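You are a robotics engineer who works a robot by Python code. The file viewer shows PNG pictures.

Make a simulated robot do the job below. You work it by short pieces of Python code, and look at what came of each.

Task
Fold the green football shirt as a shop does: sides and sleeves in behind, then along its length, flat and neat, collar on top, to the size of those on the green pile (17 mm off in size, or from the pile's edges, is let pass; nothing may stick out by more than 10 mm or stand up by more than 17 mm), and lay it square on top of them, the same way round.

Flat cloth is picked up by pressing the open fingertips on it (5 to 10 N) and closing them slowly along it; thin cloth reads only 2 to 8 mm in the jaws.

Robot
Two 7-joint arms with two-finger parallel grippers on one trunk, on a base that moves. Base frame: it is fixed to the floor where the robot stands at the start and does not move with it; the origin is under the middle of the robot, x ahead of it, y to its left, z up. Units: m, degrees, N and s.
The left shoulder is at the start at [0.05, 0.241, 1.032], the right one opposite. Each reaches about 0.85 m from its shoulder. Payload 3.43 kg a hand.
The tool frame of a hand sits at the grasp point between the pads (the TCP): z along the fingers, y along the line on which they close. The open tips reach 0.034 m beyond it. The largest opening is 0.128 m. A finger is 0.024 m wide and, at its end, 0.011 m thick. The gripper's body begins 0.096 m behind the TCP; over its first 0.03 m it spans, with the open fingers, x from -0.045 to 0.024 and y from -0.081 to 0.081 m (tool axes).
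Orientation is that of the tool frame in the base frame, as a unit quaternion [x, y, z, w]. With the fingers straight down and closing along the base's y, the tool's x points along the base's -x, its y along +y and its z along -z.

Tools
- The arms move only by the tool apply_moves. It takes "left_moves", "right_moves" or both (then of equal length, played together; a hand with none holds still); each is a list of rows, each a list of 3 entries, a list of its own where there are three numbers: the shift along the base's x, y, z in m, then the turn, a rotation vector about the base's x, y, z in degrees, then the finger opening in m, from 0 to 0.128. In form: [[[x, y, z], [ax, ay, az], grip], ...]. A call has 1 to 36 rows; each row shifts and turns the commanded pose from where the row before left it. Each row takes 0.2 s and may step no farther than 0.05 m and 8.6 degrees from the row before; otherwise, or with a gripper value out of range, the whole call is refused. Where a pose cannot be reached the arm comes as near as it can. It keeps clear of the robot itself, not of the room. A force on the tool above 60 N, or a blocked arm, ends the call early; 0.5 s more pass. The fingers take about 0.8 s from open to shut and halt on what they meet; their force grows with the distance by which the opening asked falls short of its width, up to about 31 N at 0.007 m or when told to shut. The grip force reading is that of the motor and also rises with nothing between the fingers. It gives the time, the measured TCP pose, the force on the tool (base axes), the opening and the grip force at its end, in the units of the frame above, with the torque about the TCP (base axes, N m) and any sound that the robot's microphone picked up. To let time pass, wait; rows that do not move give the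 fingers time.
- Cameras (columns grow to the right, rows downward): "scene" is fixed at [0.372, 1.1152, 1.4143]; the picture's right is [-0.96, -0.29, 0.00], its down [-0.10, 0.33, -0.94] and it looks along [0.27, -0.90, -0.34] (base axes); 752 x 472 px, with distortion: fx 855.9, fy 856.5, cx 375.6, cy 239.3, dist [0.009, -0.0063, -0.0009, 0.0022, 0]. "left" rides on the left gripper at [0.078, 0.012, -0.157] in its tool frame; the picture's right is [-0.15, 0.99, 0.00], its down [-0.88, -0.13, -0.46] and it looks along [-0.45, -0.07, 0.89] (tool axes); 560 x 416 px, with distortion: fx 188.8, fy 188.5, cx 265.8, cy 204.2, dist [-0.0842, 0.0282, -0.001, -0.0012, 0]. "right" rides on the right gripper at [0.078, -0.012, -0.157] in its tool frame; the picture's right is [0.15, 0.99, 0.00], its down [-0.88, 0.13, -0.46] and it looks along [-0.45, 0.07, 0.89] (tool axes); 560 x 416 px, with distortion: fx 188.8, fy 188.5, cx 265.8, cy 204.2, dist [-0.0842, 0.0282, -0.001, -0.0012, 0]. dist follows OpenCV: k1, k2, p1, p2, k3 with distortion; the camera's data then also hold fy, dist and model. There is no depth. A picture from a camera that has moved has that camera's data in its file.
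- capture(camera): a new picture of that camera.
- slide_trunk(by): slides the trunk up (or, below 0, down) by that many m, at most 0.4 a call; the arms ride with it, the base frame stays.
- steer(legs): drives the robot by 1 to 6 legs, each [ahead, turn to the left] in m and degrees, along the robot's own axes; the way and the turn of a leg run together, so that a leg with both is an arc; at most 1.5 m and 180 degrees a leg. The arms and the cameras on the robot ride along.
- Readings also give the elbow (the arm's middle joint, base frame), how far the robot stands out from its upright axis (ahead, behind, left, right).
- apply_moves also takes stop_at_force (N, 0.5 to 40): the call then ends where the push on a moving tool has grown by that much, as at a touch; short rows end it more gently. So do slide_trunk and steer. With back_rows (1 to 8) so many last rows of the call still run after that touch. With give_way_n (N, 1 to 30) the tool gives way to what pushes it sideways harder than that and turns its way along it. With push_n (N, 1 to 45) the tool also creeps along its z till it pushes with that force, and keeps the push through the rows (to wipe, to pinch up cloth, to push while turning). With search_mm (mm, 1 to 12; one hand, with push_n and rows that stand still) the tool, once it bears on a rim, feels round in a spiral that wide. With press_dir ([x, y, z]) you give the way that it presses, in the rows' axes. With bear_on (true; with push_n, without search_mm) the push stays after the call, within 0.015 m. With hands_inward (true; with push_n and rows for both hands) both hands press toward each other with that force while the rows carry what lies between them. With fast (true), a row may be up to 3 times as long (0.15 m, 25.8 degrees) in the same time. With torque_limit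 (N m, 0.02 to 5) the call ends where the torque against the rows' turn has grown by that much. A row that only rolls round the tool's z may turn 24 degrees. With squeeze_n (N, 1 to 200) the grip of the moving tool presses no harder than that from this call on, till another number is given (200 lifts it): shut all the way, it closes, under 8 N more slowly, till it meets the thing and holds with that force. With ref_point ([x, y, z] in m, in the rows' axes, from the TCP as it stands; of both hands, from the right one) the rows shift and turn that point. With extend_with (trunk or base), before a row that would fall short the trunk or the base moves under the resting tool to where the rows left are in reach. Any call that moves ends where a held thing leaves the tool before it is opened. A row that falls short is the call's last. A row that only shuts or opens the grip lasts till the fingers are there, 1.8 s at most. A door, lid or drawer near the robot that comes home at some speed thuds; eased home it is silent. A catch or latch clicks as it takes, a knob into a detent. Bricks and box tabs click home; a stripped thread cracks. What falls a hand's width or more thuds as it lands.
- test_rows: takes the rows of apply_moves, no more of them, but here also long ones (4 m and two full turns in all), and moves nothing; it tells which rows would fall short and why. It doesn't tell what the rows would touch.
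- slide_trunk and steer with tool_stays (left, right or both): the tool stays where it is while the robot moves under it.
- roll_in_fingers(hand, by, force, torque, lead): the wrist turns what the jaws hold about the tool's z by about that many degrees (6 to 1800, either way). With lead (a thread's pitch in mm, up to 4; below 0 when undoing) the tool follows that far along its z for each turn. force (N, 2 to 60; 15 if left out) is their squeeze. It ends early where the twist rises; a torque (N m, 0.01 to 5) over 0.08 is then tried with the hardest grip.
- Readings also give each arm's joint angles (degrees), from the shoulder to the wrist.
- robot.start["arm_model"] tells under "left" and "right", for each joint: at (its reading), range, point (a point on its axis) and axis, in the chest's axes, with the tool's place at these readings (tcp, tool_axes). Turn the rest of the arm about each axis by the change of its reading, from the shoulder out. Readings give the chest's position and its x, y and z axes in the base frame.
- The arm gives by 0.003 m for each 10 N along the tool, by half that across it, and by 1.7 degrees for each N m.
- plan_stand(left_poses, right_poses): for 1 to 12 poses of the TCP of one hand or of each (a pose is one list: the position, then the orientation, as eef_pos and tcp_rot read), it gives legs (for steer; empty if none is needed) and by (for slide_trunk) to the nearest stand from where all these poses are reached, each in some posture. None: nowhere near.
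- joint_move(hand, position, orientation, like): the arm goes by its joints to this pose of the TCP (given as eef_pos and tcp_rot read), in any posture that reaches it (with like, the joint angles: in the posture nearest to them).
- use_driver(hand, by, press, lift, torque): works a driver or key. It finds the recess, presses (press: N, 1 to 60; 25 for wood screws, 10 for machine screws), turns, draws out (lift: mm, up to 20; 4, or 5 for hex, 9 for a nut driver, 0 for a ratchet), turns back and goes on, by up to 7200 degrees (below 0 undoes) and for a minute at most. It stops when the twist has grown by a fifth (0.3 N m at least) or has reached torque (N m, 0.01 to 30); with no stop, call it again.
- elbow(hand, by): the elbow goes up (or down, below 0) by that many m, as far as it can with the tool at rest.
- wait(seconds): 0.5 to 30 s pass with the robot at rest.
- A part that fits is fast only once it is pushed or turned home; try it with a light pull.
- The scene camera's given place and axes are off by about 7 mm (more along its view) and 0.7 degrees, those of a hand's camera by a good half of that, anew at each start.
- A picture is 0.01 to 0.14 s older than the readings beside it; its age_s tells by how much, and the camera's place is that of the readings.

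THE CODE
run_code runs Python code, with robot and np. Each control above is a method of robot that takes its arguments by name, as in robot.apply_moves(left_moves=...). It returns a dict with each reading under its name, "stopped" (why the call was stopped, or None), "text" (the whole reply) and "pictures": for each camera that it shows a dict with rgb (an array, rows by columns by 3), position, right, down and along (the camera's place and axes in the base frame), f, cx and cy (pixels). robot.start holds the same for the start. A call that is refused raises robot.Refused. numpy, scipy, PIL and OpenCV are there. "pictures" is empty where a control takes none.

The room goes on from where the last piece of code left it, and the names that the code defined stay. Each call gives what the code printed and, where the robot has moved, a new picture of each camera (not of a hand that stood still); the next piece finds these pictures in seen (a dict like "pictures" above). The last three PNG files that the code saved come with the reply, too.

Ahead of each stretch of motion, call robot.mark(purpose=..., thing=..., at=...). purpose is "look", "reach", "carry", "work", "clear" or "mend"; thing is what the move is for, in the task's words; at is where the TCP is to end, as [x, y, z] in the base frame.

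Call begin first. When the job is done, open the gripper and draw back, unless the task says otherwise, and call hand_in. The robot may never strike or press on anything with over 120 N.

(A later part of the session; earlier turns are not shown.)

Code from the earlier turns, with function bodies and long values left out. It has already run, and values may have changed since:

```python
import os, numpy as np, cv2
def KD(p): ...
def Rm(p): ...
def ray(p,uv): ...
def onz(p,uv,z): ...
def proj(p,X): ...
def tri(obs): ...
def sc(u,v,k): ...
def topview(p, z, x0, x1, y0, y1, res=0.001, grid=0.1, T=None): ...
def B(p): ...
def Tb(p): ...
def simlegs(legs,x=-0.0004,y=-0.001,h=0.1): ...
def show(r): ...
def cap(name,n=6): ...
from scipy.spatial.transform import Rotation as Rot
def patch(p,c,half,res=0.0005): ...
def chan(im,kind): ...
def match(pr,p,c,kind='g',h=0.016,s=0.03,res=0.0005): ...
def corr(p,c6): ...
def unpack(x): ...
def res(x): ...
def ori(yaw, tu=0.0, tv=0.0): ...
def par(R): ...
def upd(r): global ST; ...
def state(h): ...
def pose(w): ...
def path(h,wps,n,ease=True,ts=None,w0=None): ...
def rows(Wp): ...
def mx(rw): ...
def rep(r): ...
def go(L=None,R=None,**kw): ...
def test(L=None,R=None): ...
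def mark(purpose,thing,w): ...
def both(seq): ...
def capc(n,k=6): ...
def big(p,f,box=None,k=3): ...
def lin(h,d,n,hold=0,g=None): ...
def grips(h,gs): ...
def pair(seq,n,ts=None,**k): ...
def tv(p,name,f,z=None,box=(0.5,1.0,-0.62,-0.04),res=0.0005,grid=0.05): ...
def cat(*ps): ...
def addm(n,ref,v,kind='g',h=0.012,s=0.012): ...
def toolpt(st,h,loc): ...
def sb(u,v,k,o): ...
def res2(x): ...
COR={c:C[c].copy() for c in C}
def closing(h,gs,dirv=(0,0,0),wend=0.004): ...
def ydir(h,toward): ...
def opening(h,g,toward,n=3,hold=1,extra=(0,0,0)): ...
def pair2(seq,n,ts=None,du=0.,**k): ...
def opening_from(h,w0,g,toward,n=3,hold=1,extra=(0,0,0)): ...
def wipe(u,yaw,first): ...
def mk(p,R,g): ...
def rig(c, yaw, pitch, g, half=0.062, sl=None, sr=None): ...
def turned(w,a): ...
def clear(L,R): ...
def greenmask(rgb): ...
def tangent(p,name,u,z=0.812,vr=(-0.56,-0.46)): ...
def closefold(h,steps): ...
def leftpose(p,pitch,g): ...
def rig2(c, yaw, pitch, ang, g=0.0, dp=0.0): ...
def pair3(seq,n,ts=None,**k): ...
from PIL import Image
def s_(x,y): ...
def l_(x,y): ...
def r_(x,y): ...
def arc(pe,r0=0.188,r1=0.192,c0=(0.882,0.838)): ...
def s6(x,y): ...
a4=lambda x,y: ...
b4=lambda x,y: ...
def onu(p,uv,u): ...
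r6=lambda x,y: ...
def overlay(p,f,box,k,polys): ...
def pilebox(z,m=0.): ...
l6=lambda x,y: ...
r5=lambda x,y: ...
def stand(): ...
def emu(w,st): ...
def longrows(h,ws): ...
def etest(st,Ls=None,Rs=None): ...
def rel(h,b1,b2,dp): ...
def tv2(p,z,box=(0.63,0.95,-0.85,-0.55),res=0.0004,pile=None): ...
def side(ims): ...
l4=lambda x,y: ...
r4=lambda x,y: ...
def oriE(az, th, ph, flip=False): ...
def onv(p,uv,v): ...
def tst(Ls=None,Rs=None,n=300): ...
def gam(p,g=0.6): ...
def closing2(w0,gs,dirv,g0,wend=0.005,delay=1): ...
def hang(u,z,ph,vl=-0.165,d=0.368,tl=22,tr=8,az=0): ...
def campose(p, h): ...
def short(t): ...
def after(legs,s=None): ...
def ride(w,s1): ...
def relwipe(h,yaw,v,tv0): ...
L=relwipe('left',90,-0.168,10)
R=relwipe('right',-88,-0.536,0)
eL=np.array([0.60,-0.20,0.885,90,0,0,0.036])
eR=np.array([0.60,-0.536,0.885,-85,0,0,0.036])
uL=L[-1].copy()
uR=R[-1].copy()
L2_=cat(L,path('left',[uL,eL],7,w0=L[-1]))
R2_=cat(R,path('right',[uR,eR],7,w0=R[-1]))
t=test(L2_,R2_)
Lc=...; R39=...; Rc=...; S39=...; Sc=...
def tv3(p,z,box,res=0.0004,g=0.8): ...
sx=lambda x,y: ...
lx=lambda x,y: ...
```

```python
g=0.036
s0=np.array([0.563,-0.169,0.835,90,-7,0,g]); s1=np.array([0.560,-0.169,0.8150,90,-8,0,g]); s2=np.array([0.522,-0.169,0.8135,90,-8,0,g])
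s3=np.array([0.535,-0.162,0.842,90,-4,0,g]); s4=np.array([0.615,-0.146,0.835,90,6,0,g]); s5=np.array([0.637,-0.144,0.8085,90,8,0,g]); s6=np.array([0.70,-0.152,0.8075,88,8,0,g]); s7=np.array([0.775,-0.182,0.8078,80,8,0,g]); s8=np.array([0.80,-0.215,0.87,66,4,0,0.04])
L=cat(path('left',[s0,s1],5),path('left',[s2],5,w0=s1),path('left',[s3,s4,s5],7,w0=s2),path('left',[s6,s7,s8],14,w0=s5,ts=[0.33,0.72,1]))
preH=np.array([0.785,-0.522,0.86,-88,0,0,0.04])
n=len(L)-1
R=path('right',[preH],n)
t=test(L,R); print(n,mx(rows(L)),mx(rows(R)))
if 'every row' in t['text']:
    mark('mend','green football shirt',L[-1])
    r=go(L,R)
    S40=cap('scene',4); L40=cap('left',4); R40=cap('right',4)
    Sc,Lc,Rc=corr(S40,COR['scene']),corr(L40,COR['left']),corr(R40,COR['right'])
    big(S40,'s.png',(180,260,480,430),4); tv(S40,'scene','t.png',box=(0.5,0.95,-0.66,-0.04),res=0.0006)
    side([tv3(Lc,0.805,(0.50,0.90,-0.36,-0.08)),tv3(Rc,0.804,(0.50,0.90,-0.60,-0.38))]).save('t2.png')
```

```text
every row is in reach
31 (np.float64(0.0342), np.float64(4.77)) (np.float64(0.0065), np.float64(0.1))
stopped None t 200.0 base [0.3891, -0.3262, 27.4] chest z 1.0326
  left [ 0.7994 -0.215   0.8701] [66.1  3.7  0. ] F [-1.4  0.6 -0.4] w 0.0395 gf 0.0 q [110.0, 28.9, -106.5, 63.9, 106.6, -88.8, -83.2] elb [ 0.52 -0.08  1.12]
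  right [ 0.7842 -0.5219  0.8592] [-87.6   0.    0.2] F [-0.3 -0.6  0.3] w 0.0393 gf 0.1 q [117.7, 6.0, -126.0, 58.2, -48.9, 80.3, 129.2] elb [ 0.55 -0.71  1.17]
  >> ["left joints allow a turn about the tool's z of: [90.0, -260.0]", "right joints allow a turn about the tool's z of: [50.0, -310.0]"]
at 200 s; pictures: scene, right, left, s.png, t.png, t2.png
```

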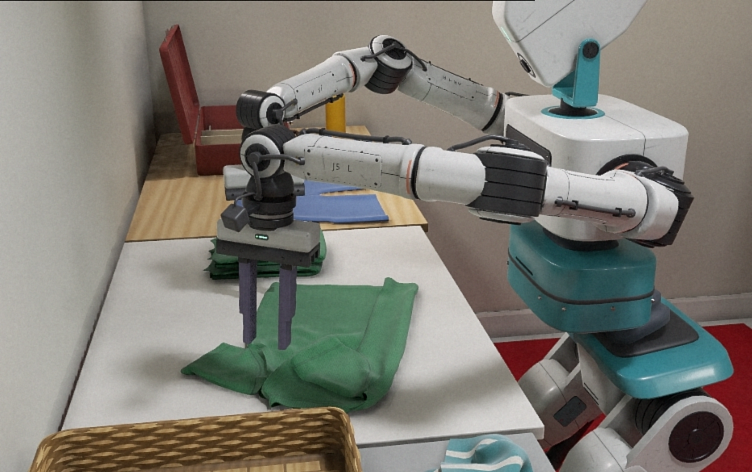

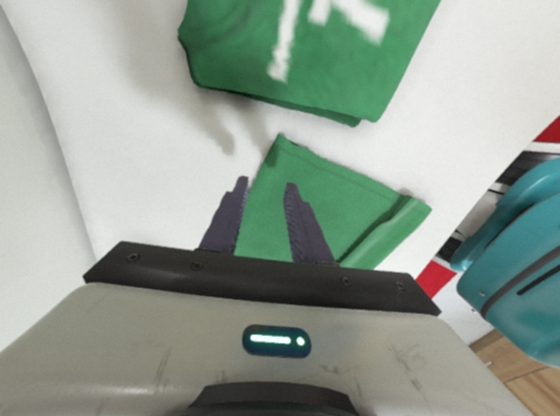

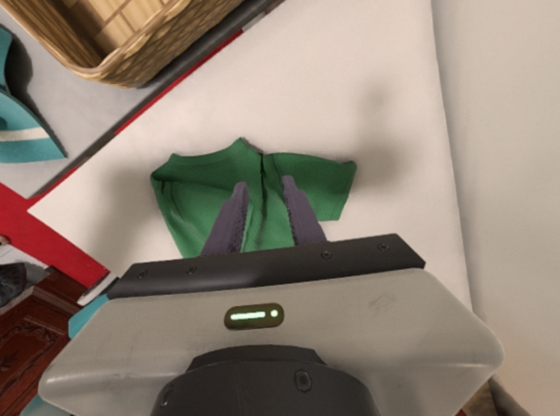

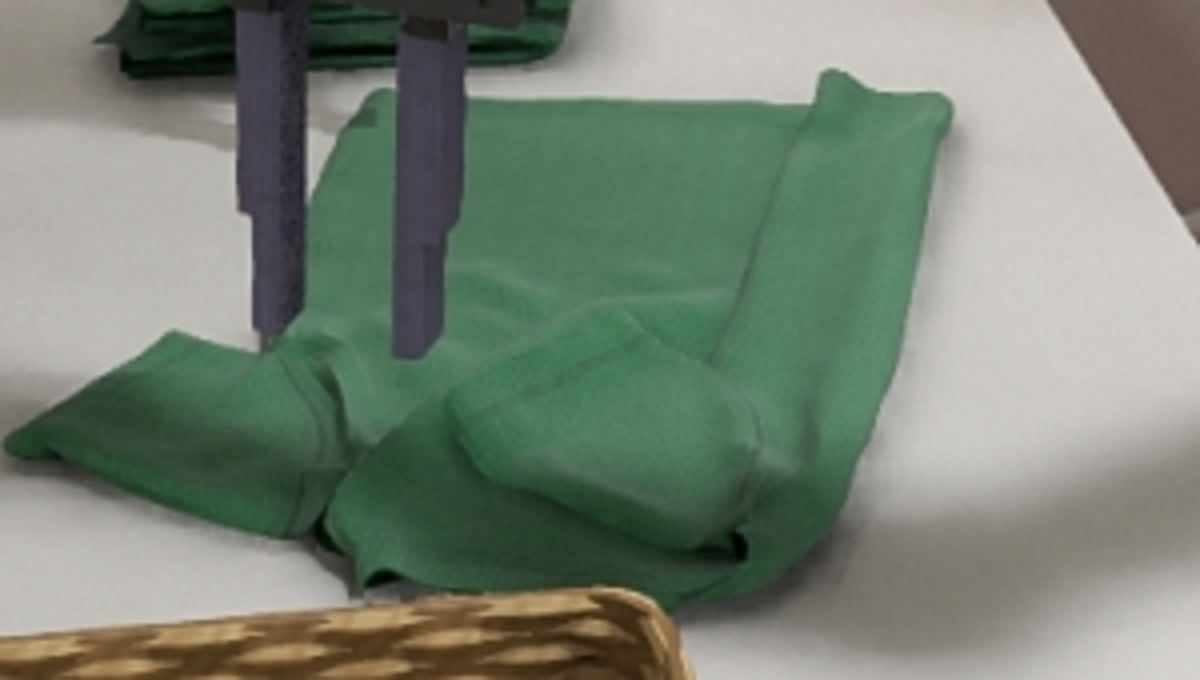

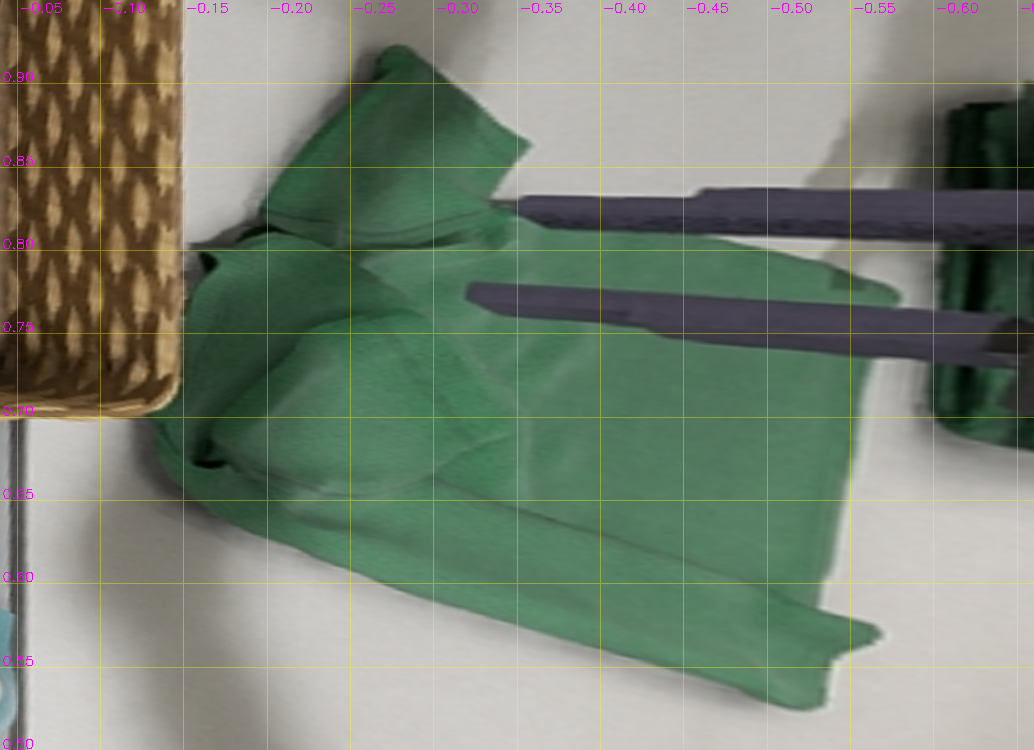

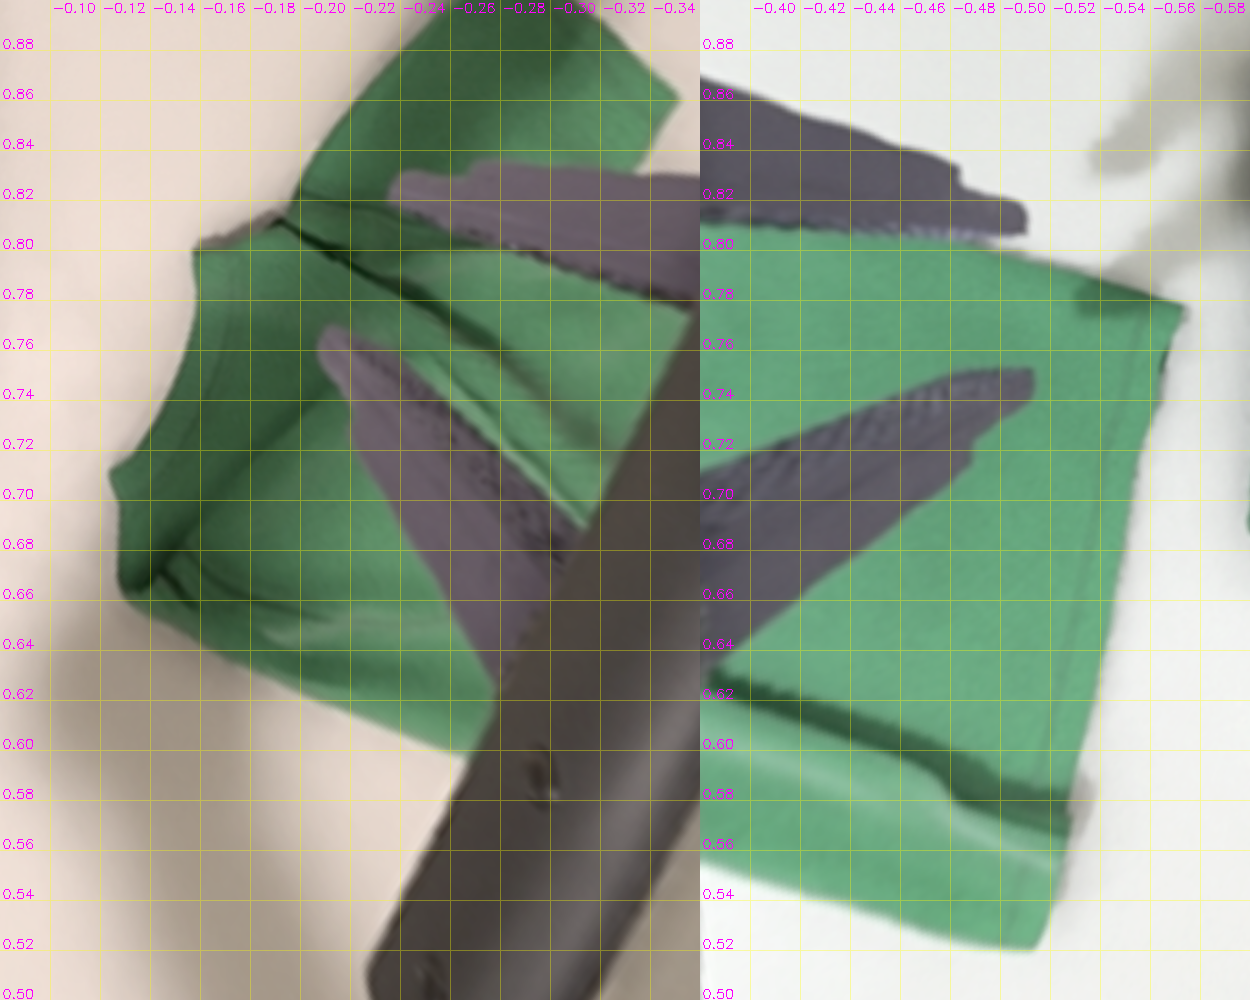

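```python
aL=np.array([0.657,-0.171,0.822,72,0,0,0]); 
aR=np.array([0.876,-0.297,0.818,-70,24,14,0])
print(ori(*aR[3:6]).as_matrix().round(2))
def low(w):
    R_=ori(*w[3:6]); h=w[6]/2+0.011
    P=np.array([w[:3]+R_.apply([x,y,0]) for x in (-0.012,0.012) for y in (-h,h)]); return P[np.argmin(P[:,2])]
print(low(aR))
bL=np.array([0.563,-0.166,0.805,90,0,0,0]); bR=np.array([0.843,-0.243,0.81,-54,22,19,0])
mL=np.array([0.70,-0.18,0.872,70,0,0,0.0]); mR=np.array([0.85,-0.36,0.868,-76,17,10,0.0])
L=path('left',[mL,aL],13,ts=[0.55,1]); R=path('right',[mR,aR],13,ts=[0.68,1])
t=test(cat(L,path('left',[bL],8,w0=L[-1])),cat(R,path('right',[bR],8,w0=R[-1]))); print(mx(rows(L)),mx(rows(R)),round(clear(L,R),3),round(clear([bL],[bR]),3))
```

```text
[[ 0.36 -0.84  0.4 ]
 [-0.93 -0.28  0.23]
 [-0.08 -0.46 -0.88]]
[ 0.8711 -0.3113  0.812 ]
right hand would fall short: row 12, 13, 15, 16, 17, 18, 19, 20 (row 12: the arm would meet the robot's body; short by 0.008 m and 1.0 degrees; no clear posture reaches the last pose from here; it does with the base 0.1 m ahead and 0.0 to the left; it does with the tool turned by [13.0, -7.0, -1.0] degrees about the base axes; with extend_with the robot looks for a place from which the rows are in reach)
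(np.float64(0.0199), np.float64(1.13)) (np.float64(0.0259), np.float64(3.24)) 0.084 0.113
at 200 s; pictures: scene
```

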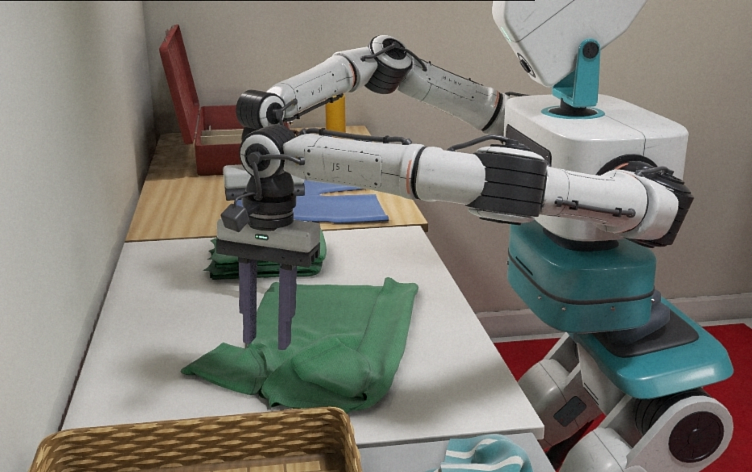

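```python
def sole(p,az,tilt,h=0.0):
    # closed fingers leaning toward azimuth az; the lower finger's edge lies at p
    R_=oriE(az-90,0,-tilt); y=R_.as_matrix()[:,1]; y=y if y[2]>0 else -y
    return mk(np.array(p)+y*(0.011+h/2),R_,h)
for a0,a1,tl in [(45,58,36),(48,60,40),(50,60,34)]:
    aR=sole([0.872,-0.297,0.818],a0,tl); bR=sole([0.838,-0.245,0.803],a1,tl)
    mR=np.array([0.85,-0.37,0.868,-58,18,18,0.0]); R=path('right',[mR,aR],13,ts=[0.68,1])
    t=robot.test_rows(left_moves=rows(cat(L,path('left',[bL],8,w0=L[-1]))),right_moves=rows(cat(R,path('right',[bR],8,w0=R[-1])))); print(a0,tl,short(t['text']),mx(rows(R)),round(clear(L,R),3),round(clear([bL],[bR]),3))
```

```text
45 36 every row is in reach (np.float64(0.0282), np.float64(5.56)) 0.105 0.14
48 40 every row is in reach (np.float64(0.0277), np.float64(6.25)) 0.107 0.142
50 34 every row is in reach (np.float64(0.0283), np.float64(5.73)) 0.109 0.142
at 200 s; pictures: scene
```

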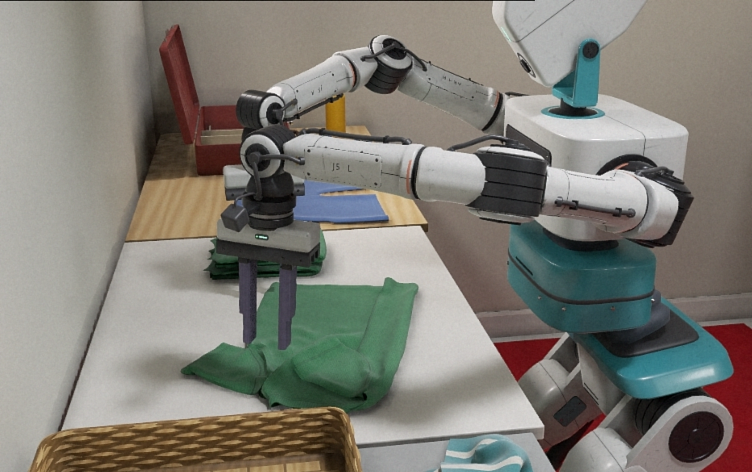

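```python
aR=sole([0.872,-0.297,0.807],48,36); aR0=aR.copy(); aR0[2]+=0.03; aR0[:2]-=[0.002,0.008]
aL=np.array([0.655,-0.171,0.809,72,0,0,0]); aL0=aL.copy(); aL0[2]=0.848; aL0[0]+=0.004
L=path('left',[mL,aL0,aL],16,ts=[0.45,0.75,1]); R=path('right',[mR,aR0,aR],16,ts=[0.52,0.78,1])
t=test(L,R); print(mx(rows(L)),mx(rows(R)),round(clear(L,R),3))
if 'every row' in t['text']:
    mark('mend','green football shirt',R[-1])
    r=go(L,R)
    S41=cap('scene',4); L41=cap('left',4); R41=cap('right',4)
    big(S41,'s.png',(160,260,460,430),4); big(gam(L41,0.8),'l.png',(180,100,440,260),5)
```

```text
every row is in reach
(np.float64(0.0185), np.float64(1.07)) (np.float64(0.0262), np.float64(7.05)) 0.109
stopped None t 203.5 base [0.3891, -0.3263, 27.4] chest z 1.0323
  left [ 0.655  -0.1711  0.8095] [72.   0.2  0.1] F [-0.6  0.4  2.7] w 0.0 gf 24.0 q [114.1, 54.0, -112.6, 104.5, 102.5, -84.0, -62.9] elb [0.43 0.03 1.11]
  right [ 0.8778 -0.2897  0.8137] [-42.5  24.2  26.8] F [ 1.3 -1.6 -0.1] w 0.0 gf 24.3 q [100.6, -9.4, -116.2, 43.8, -64.0, 43.0, 93.5] elb [ 0.57 -0.62  1.08]
  >> ["left joints allow a turn about the tool's z of: [110.0, -240.0]", "right joints allow a turn about the tool's z of: [90.0, -260.0]"]
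at 204 s; pictures: scene, right, left, s.png, l.png
```

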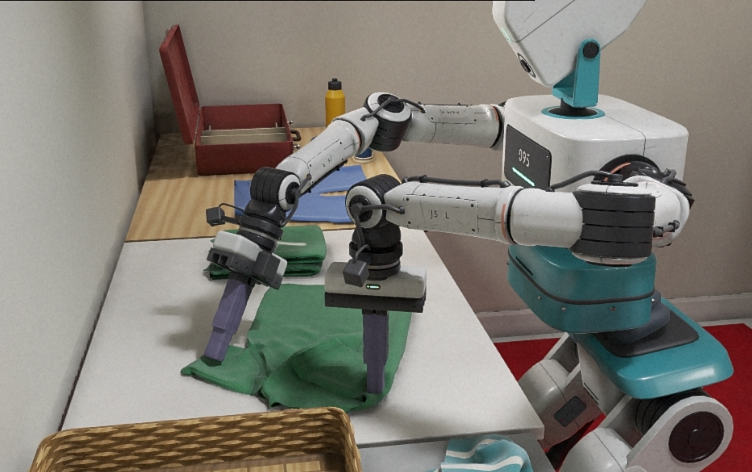

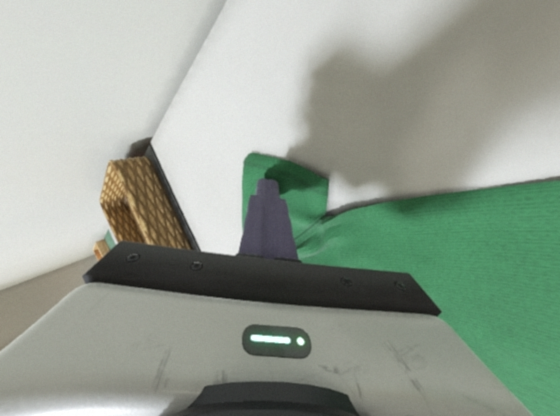

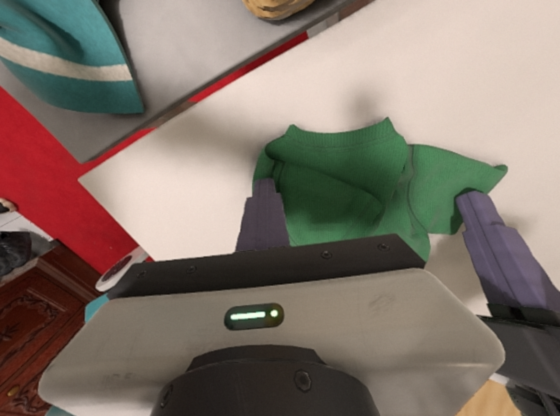

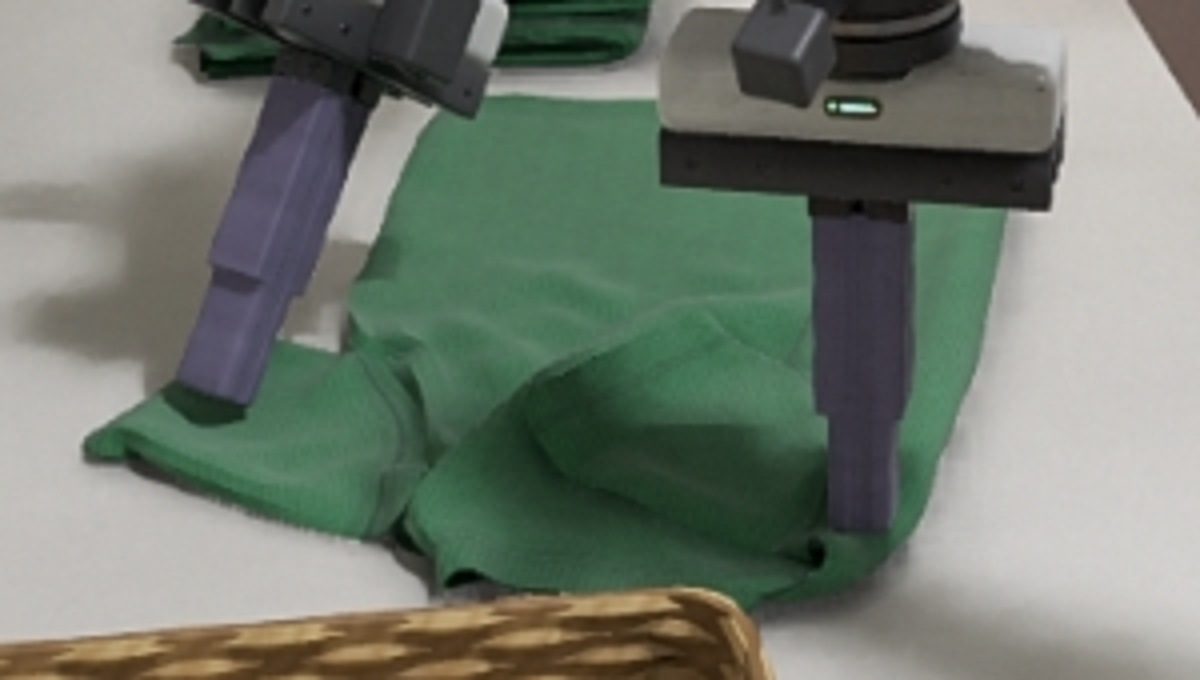

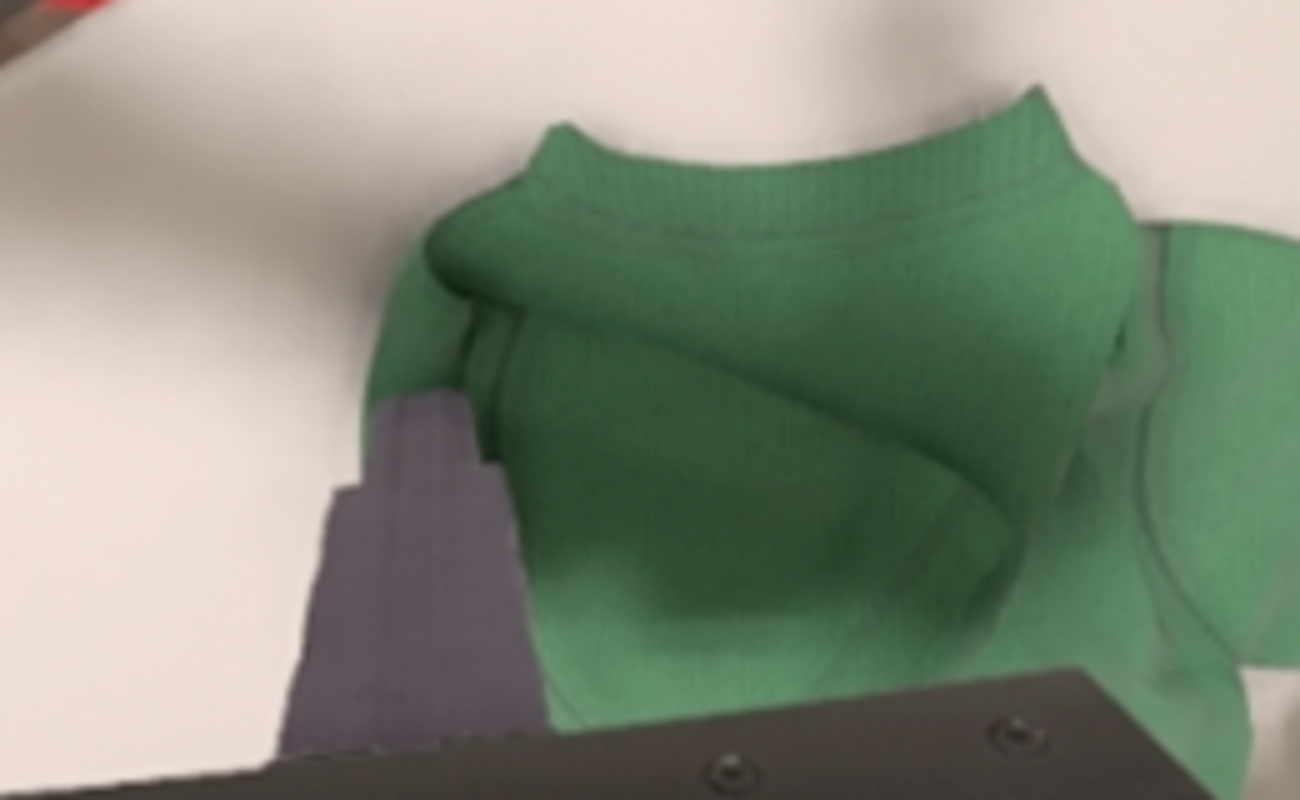

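```python
wl=state('left'); wr=state('right')
eL=wl.copy(); eL[:2]=[0.562,-0.166]; eL[3]=89
eR=sole([0.838,-0.245,0.807],61,36); eR[2]=wr[2]
print('dist',np.linalg.norm(eL[:2]-[0.838,-0.245]))
L=cat(np.array([wl]*5),path('left',[eL],13)); R=cat(np.array([wr]*5),path('right',[eR],13))
t=test(L,R)
if 'every row' in t['text']:
    mark('mend','green football shirt',L[-1])
    r=go(L,R,push_n=4.5,press_dir=[0,0,-1])
    S42=cap('scene',4); L42=cap('left',4); R42=cap('right',4)
    big(S42,'s.png',(180,260,480,430),4); big(gam(L42,0.8),'l.png',(200,100,480,260),5); tv(S42,'scene','t.png',box=(0.5,0.95,-0.66,-0.04),res=0.0006)
```

```text
dist 0.287083611514137
every row is in reach
stopped None t 207.3 base [0.3891, -0.3263, 27.4] chest z 1.0323
  left [ 0.5628 -0.1656  0.8044] [88.9  0.3  0.4] F [0.9 0.6 3.6] w 0.0 gf 24.4 q [117.3, 67.5, -112.3, 125.5, 99.6, -86.8, -37.2] elb [0.37 0.06 1.09]
  right [ 0.8425 -0.238   0.8085] [-29.   18.   31.8] F [-0.2 -0.6  2.3] w 0.0 gf 24.3 q [96.4, -14.2, -109.8, 37.6, -61.5, 46.4, 76.8] elb [ 0.56 -0.6   1.06]
  >> ["left joints allow a turn about the tool's z of: [130.0, -210.0]", "right joints allow a turn about the tool's z of: [100.0, -250.0]"]
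at 207 s; pictures: scene, right, left, s.png, l.png, t.png
```

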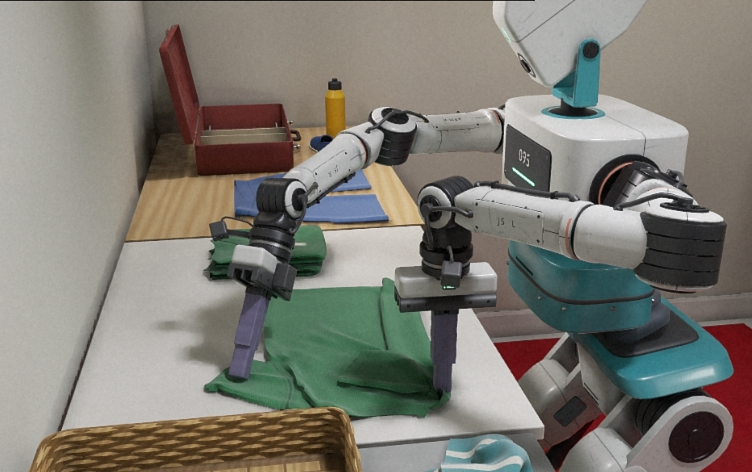

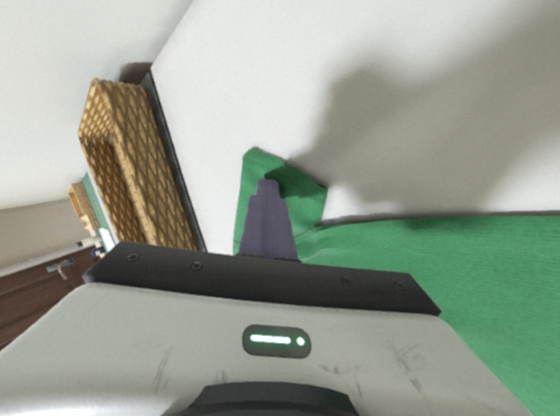

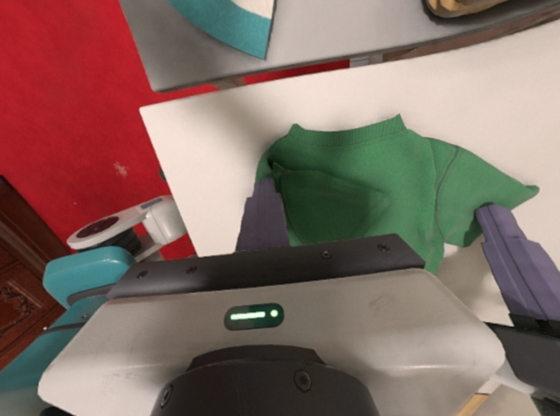

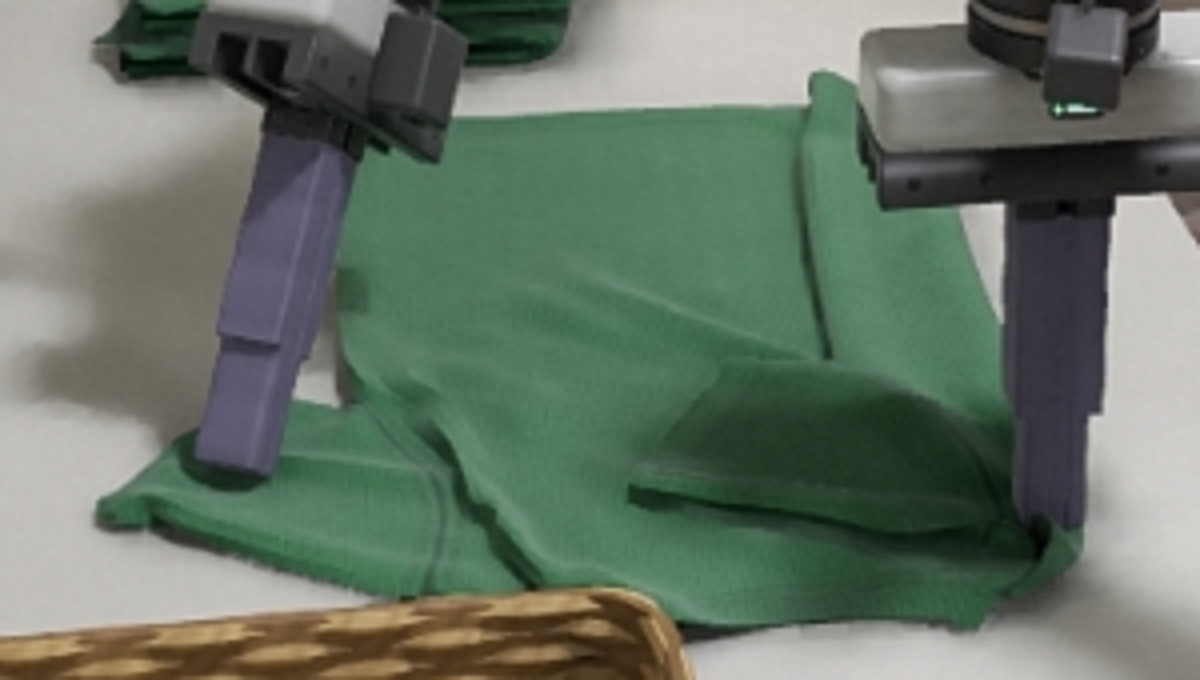

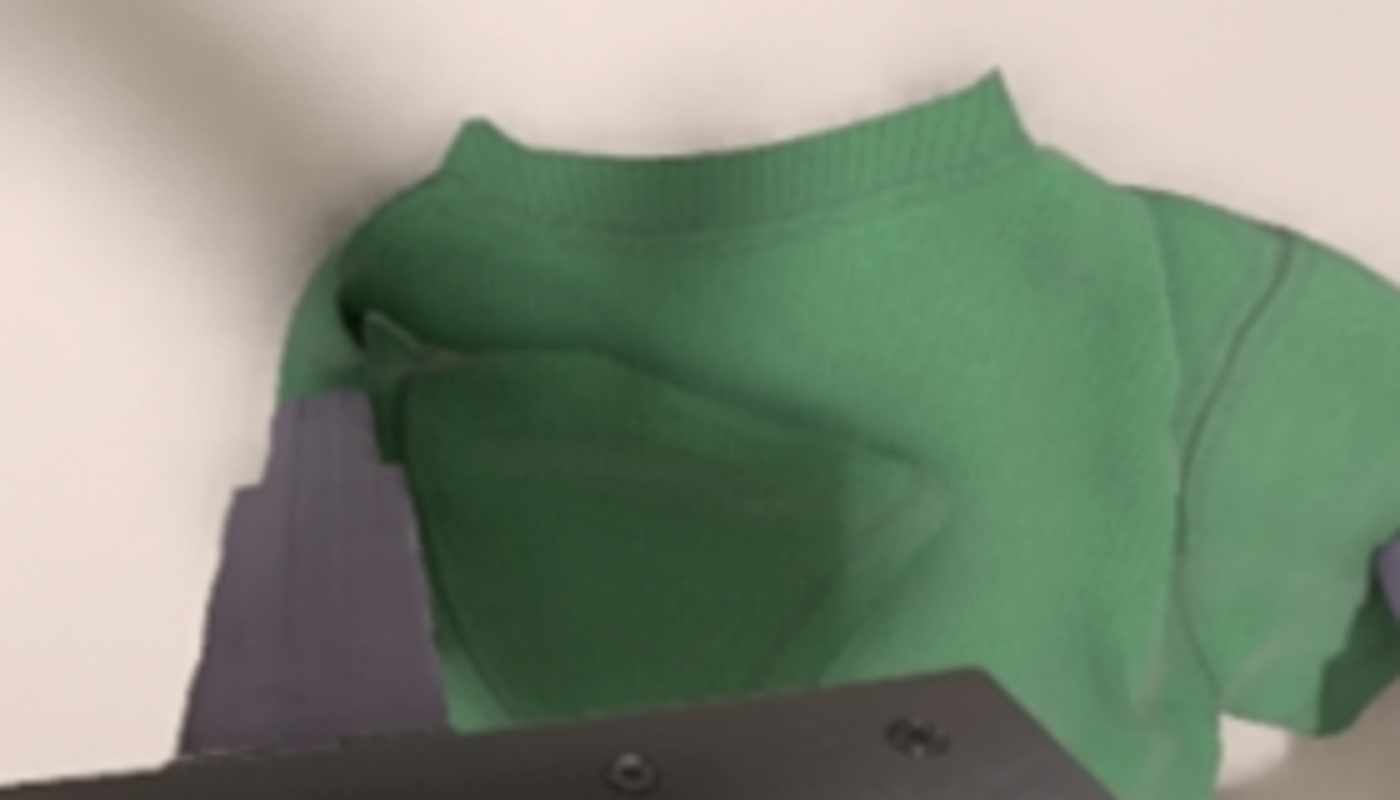

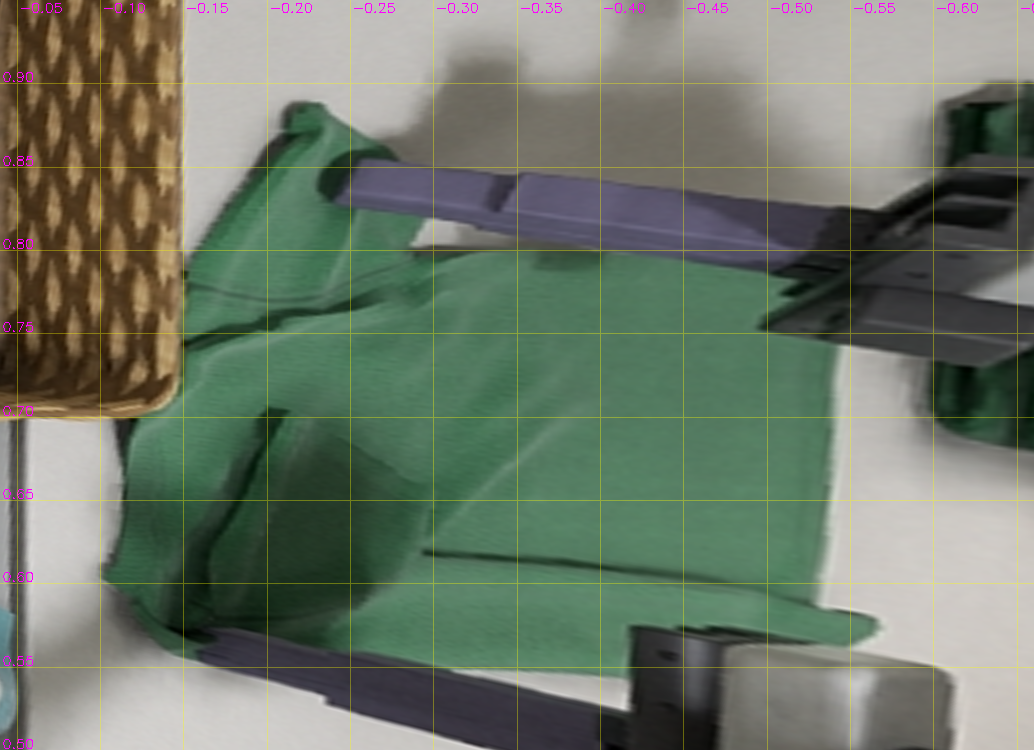

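```python
wl=state('left'); wr=state('right')
l1=wl.copy(); l1[2]+=0.03; l1[6]=0.04; l2=np.array([0.64,-0.17,0.90,85,0,0,0.04]); l3=np.array([0.78,-0.205,0.895,66,2,0,0.04])
r1=wr.copy(); r1[2]+=0.03; r1[1]-=0.01; r1[6]=0.04; r2=np.array([0.80,-0.39,0.885,-62,8,14,0.04]); r3=np.array([0.765,-0.515,0.865,-91,0,0,0.04])
L=path('left',[l1,l2,l3],17,ts=[0.17,0.55,1]); R=path('right',[r1,r2,r3],17,ts=[0.15,0.58,1])
L[1:3,6]=0; R[1:3,6]=0; L[3:,6]=0.04; R[3:,6]=0.04
t=test(L,R); print(mx(rows(L)),mx(rows(R)),round(clear(L,R),3))
if 'every row' in t['text'] and clear(L,R)>0.03:
    mark('reach','green football shirt',L[-1])
    r=go(L,R)
    S43=cap('scene',4); L43=cap('left',4); R43=cap('right',4)
    Sc,Lc,Rc=corr(S43,COR['scene']),corr(L43,COR['left']),corr(R43,COR['right'])
    big(S43,'s.png',(180,260,480,430),4); tv(S43,'scene','t.png',box=(0.5,0.95,-0.66,-0.04),res=0.0006)
    side([tv3(Lc,0.805,(0.50,0.92,-0.36,-0.06)),tv3(Rc,0.804,(0.50,0.92,-0.60,-0.38))]).save('t2.png')
```

```text
every row is in reach
(np.float64(0.0237), np.float64(3.63)) (np.float64(0.0282), np.float64(8.25)) 0.143
stopped None t 211.0 base [0.3891, -0.3262, 27.4] chest z 1.0315
  left [ 0.7797 -0.2047  0.8934] [66.2  1.9 -0. ] F [-0.9  0.7 -0.1] w 0.04 gf 0.1 q [112.2, 31.3, -104.9, 65.8, 107.5, -93.5, -83.1] elb [ 0.51 -0.07  1.13]
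  right [ 0.7651 -0.514   0.8627] [-90.8  -0.2   0.1] F [ 0.3 -0.3  1.3] w 0.04 gf 0.1 q [118.5, 7.9, -122.5, 63.7, -51.6, 80.6, 136.9] elb [ 0.55 -0.72  1.17]
  >> ["left joints allow a turn about the tool's z of: [90.0, -260.0]", "right joints allow a turn about the tool's z of: [40.0, -310.0]"]
at 211 s; pictures: scene, right, left, s.png, t.png, t2.png
```

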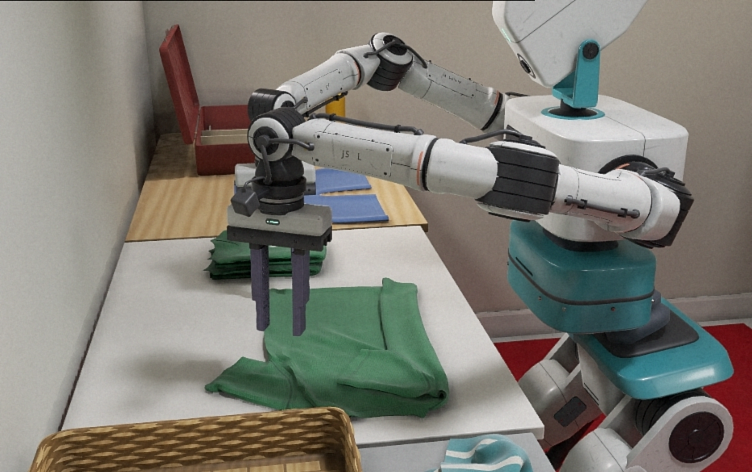

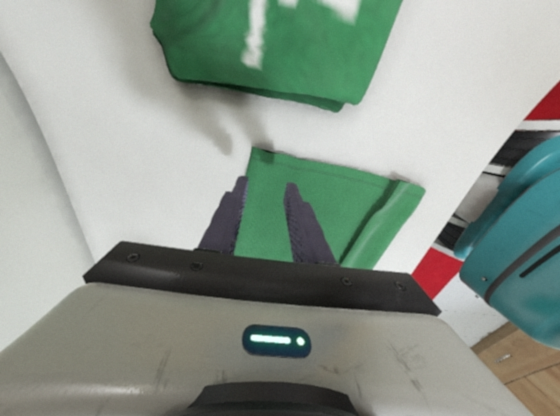

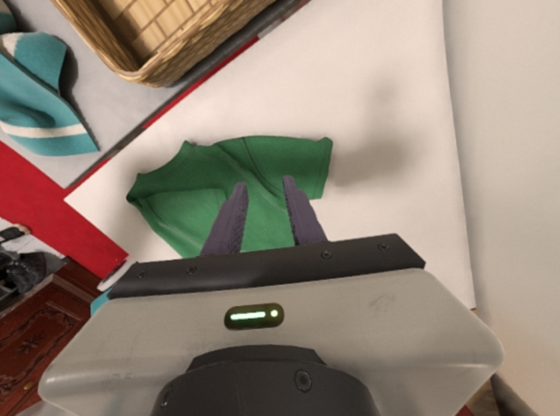

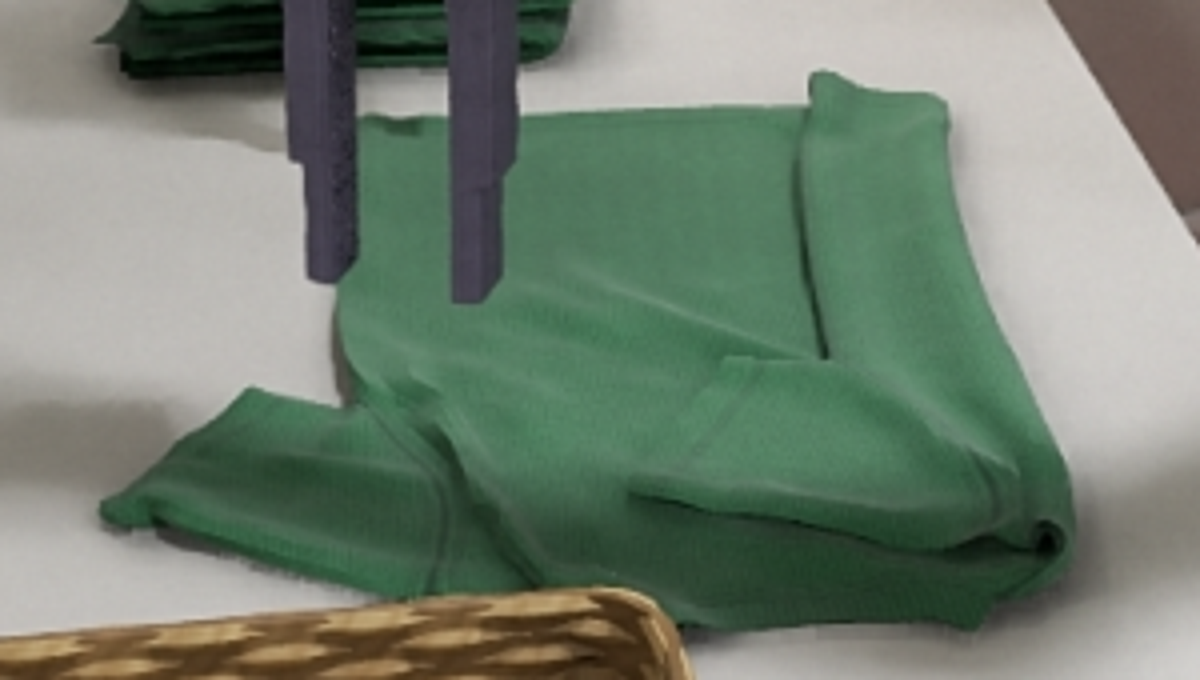

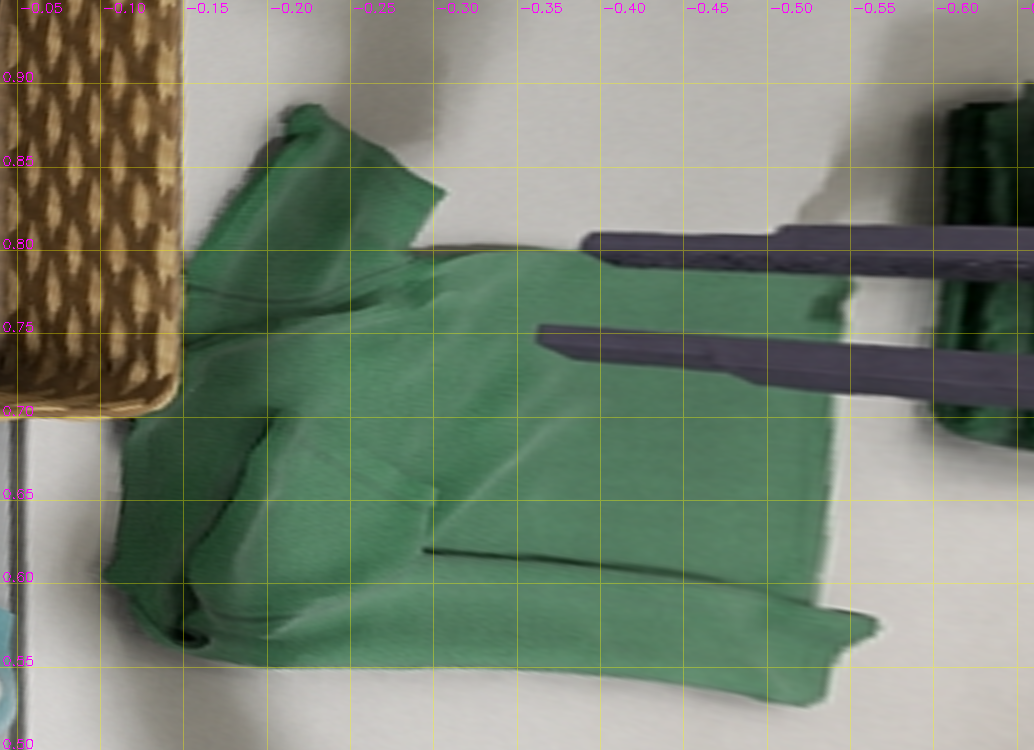

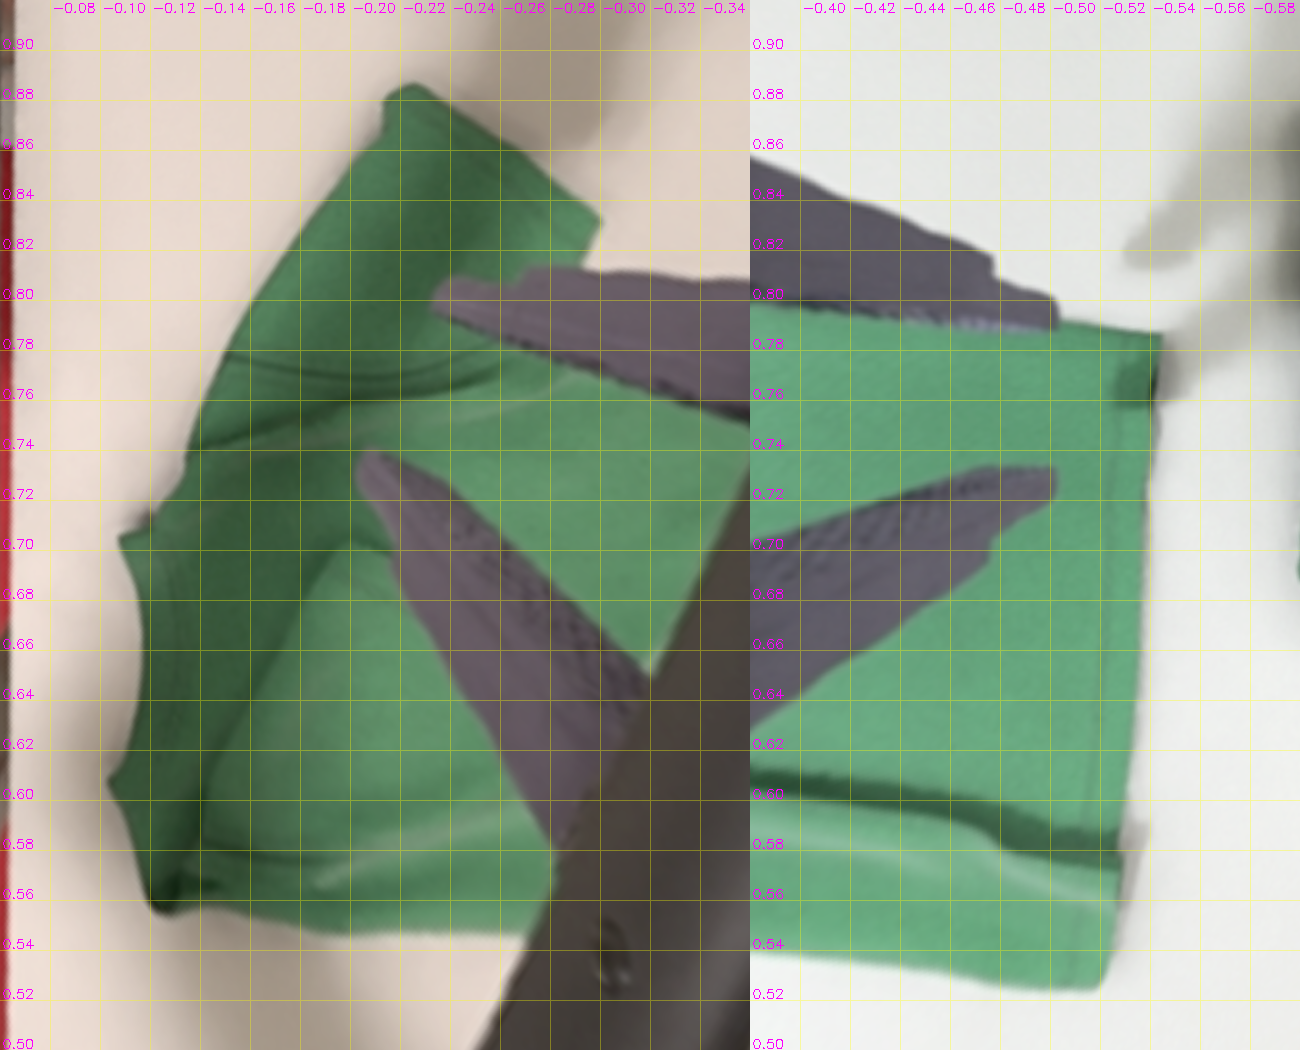

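```python
AX0=np.array([0.655,-0.105]); AX1=np.array([0.622,-0.533]); es=(AX1-AX0)/np.linalg.norm(AX1-AX0); ex=np.array([-es[1],es[0]])
print(es,ex)
def XS(p): d=np.array(p[:2])-AX0; return np.array([d@ex,d@es])
def UV(x,s): return AX0+x*ex+s*es
nS=np.array([0.805,-0.593]); cuff=np.array([0.8646,-0.2554]); hemp=np.array([0.789,-0.521]); G=0.036
pS=cuff+nS*(0.004-G/2); pH=hemp+ex*(0.004-G/2)
gS=mk([*pS,0.812],oriE(53.6,8,-2),G); gH=mk([*pH,0.812],oriE(-94.5,0,2),G)
print(gS,gH,ori(*gS[3:6]).as_matrix()[:,2],ori(*gH[3:6]).as_matrix()[:,2])
iS=pS-nS*(G/2-0.002); iH=pH-ex*(G/2-0.002); print(XS(iS),XS(iH))
XE=0.078
def foldpose(a,pl=28,pr=40,zend=0.0):
    out=[]
    for p0,yaw0,yaw1,pm,h,lean in ((iS,53.6,117.6,pl,0.014,8),(iH,-94.5,-94.5,pr,0.010,0)):
        x,s=XS(p0); x1=2*XE-x+0.009; c=(x+x1)/2; rr=(x-x1)/2
        xx=c+rr*np.cos(np.radians(a)); z=0.803+h*a/180+rr*0.9*np.sin(np.radians(a))+zend
        f=a/180; pit=pm*np.clip((a-40)/120,0,1)
        yaw=yaw0+(yaw1-yaw0)*f
        R_=Rot.from_rotvec(np.radians(pit)*np.r_[es,0])*oriE(yaw,lean*(1-2*f),0)
        out.append(mk([*UV(xx,s),z],R_,0))
    return out
seq=[foldpose(a) for a in (20,50,90,130,160,180)]
print(np.round(seq[-1],3))
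print(short(tst([gS]+[s[0] for s in seq],[gH]+[s[1] for s in seq],900)))
```

```text
[-0.0769 -0.997 ] [ 0.997  -0.0769]
[ 0.8533 -0.2471  0.812  53.4601  3.149   7.6196  0.036 ] [  0.775   -0.5199   0.812  -94.5     -1.9938   0.1569   0.036 ] [ 0.0548  0.1325 -0.9897] [-0.0348  0.0027 -0.9994]
[0.1951 0.118 ] [0.1356 0.4045]
[[  0.616  -0.22    0.817 115.89   31.459  -9.595   0.   ]
 [  0.653  -0.511   0.813 -94.5    39.882  -3.075   0.   ]]
right hand would fall short: row 5, 6, 7 (row 5: joint 3, 7 at its end (1 is at the shoulder); short by 0.011 m and 4.0
at 211 s; pictures: scene
```

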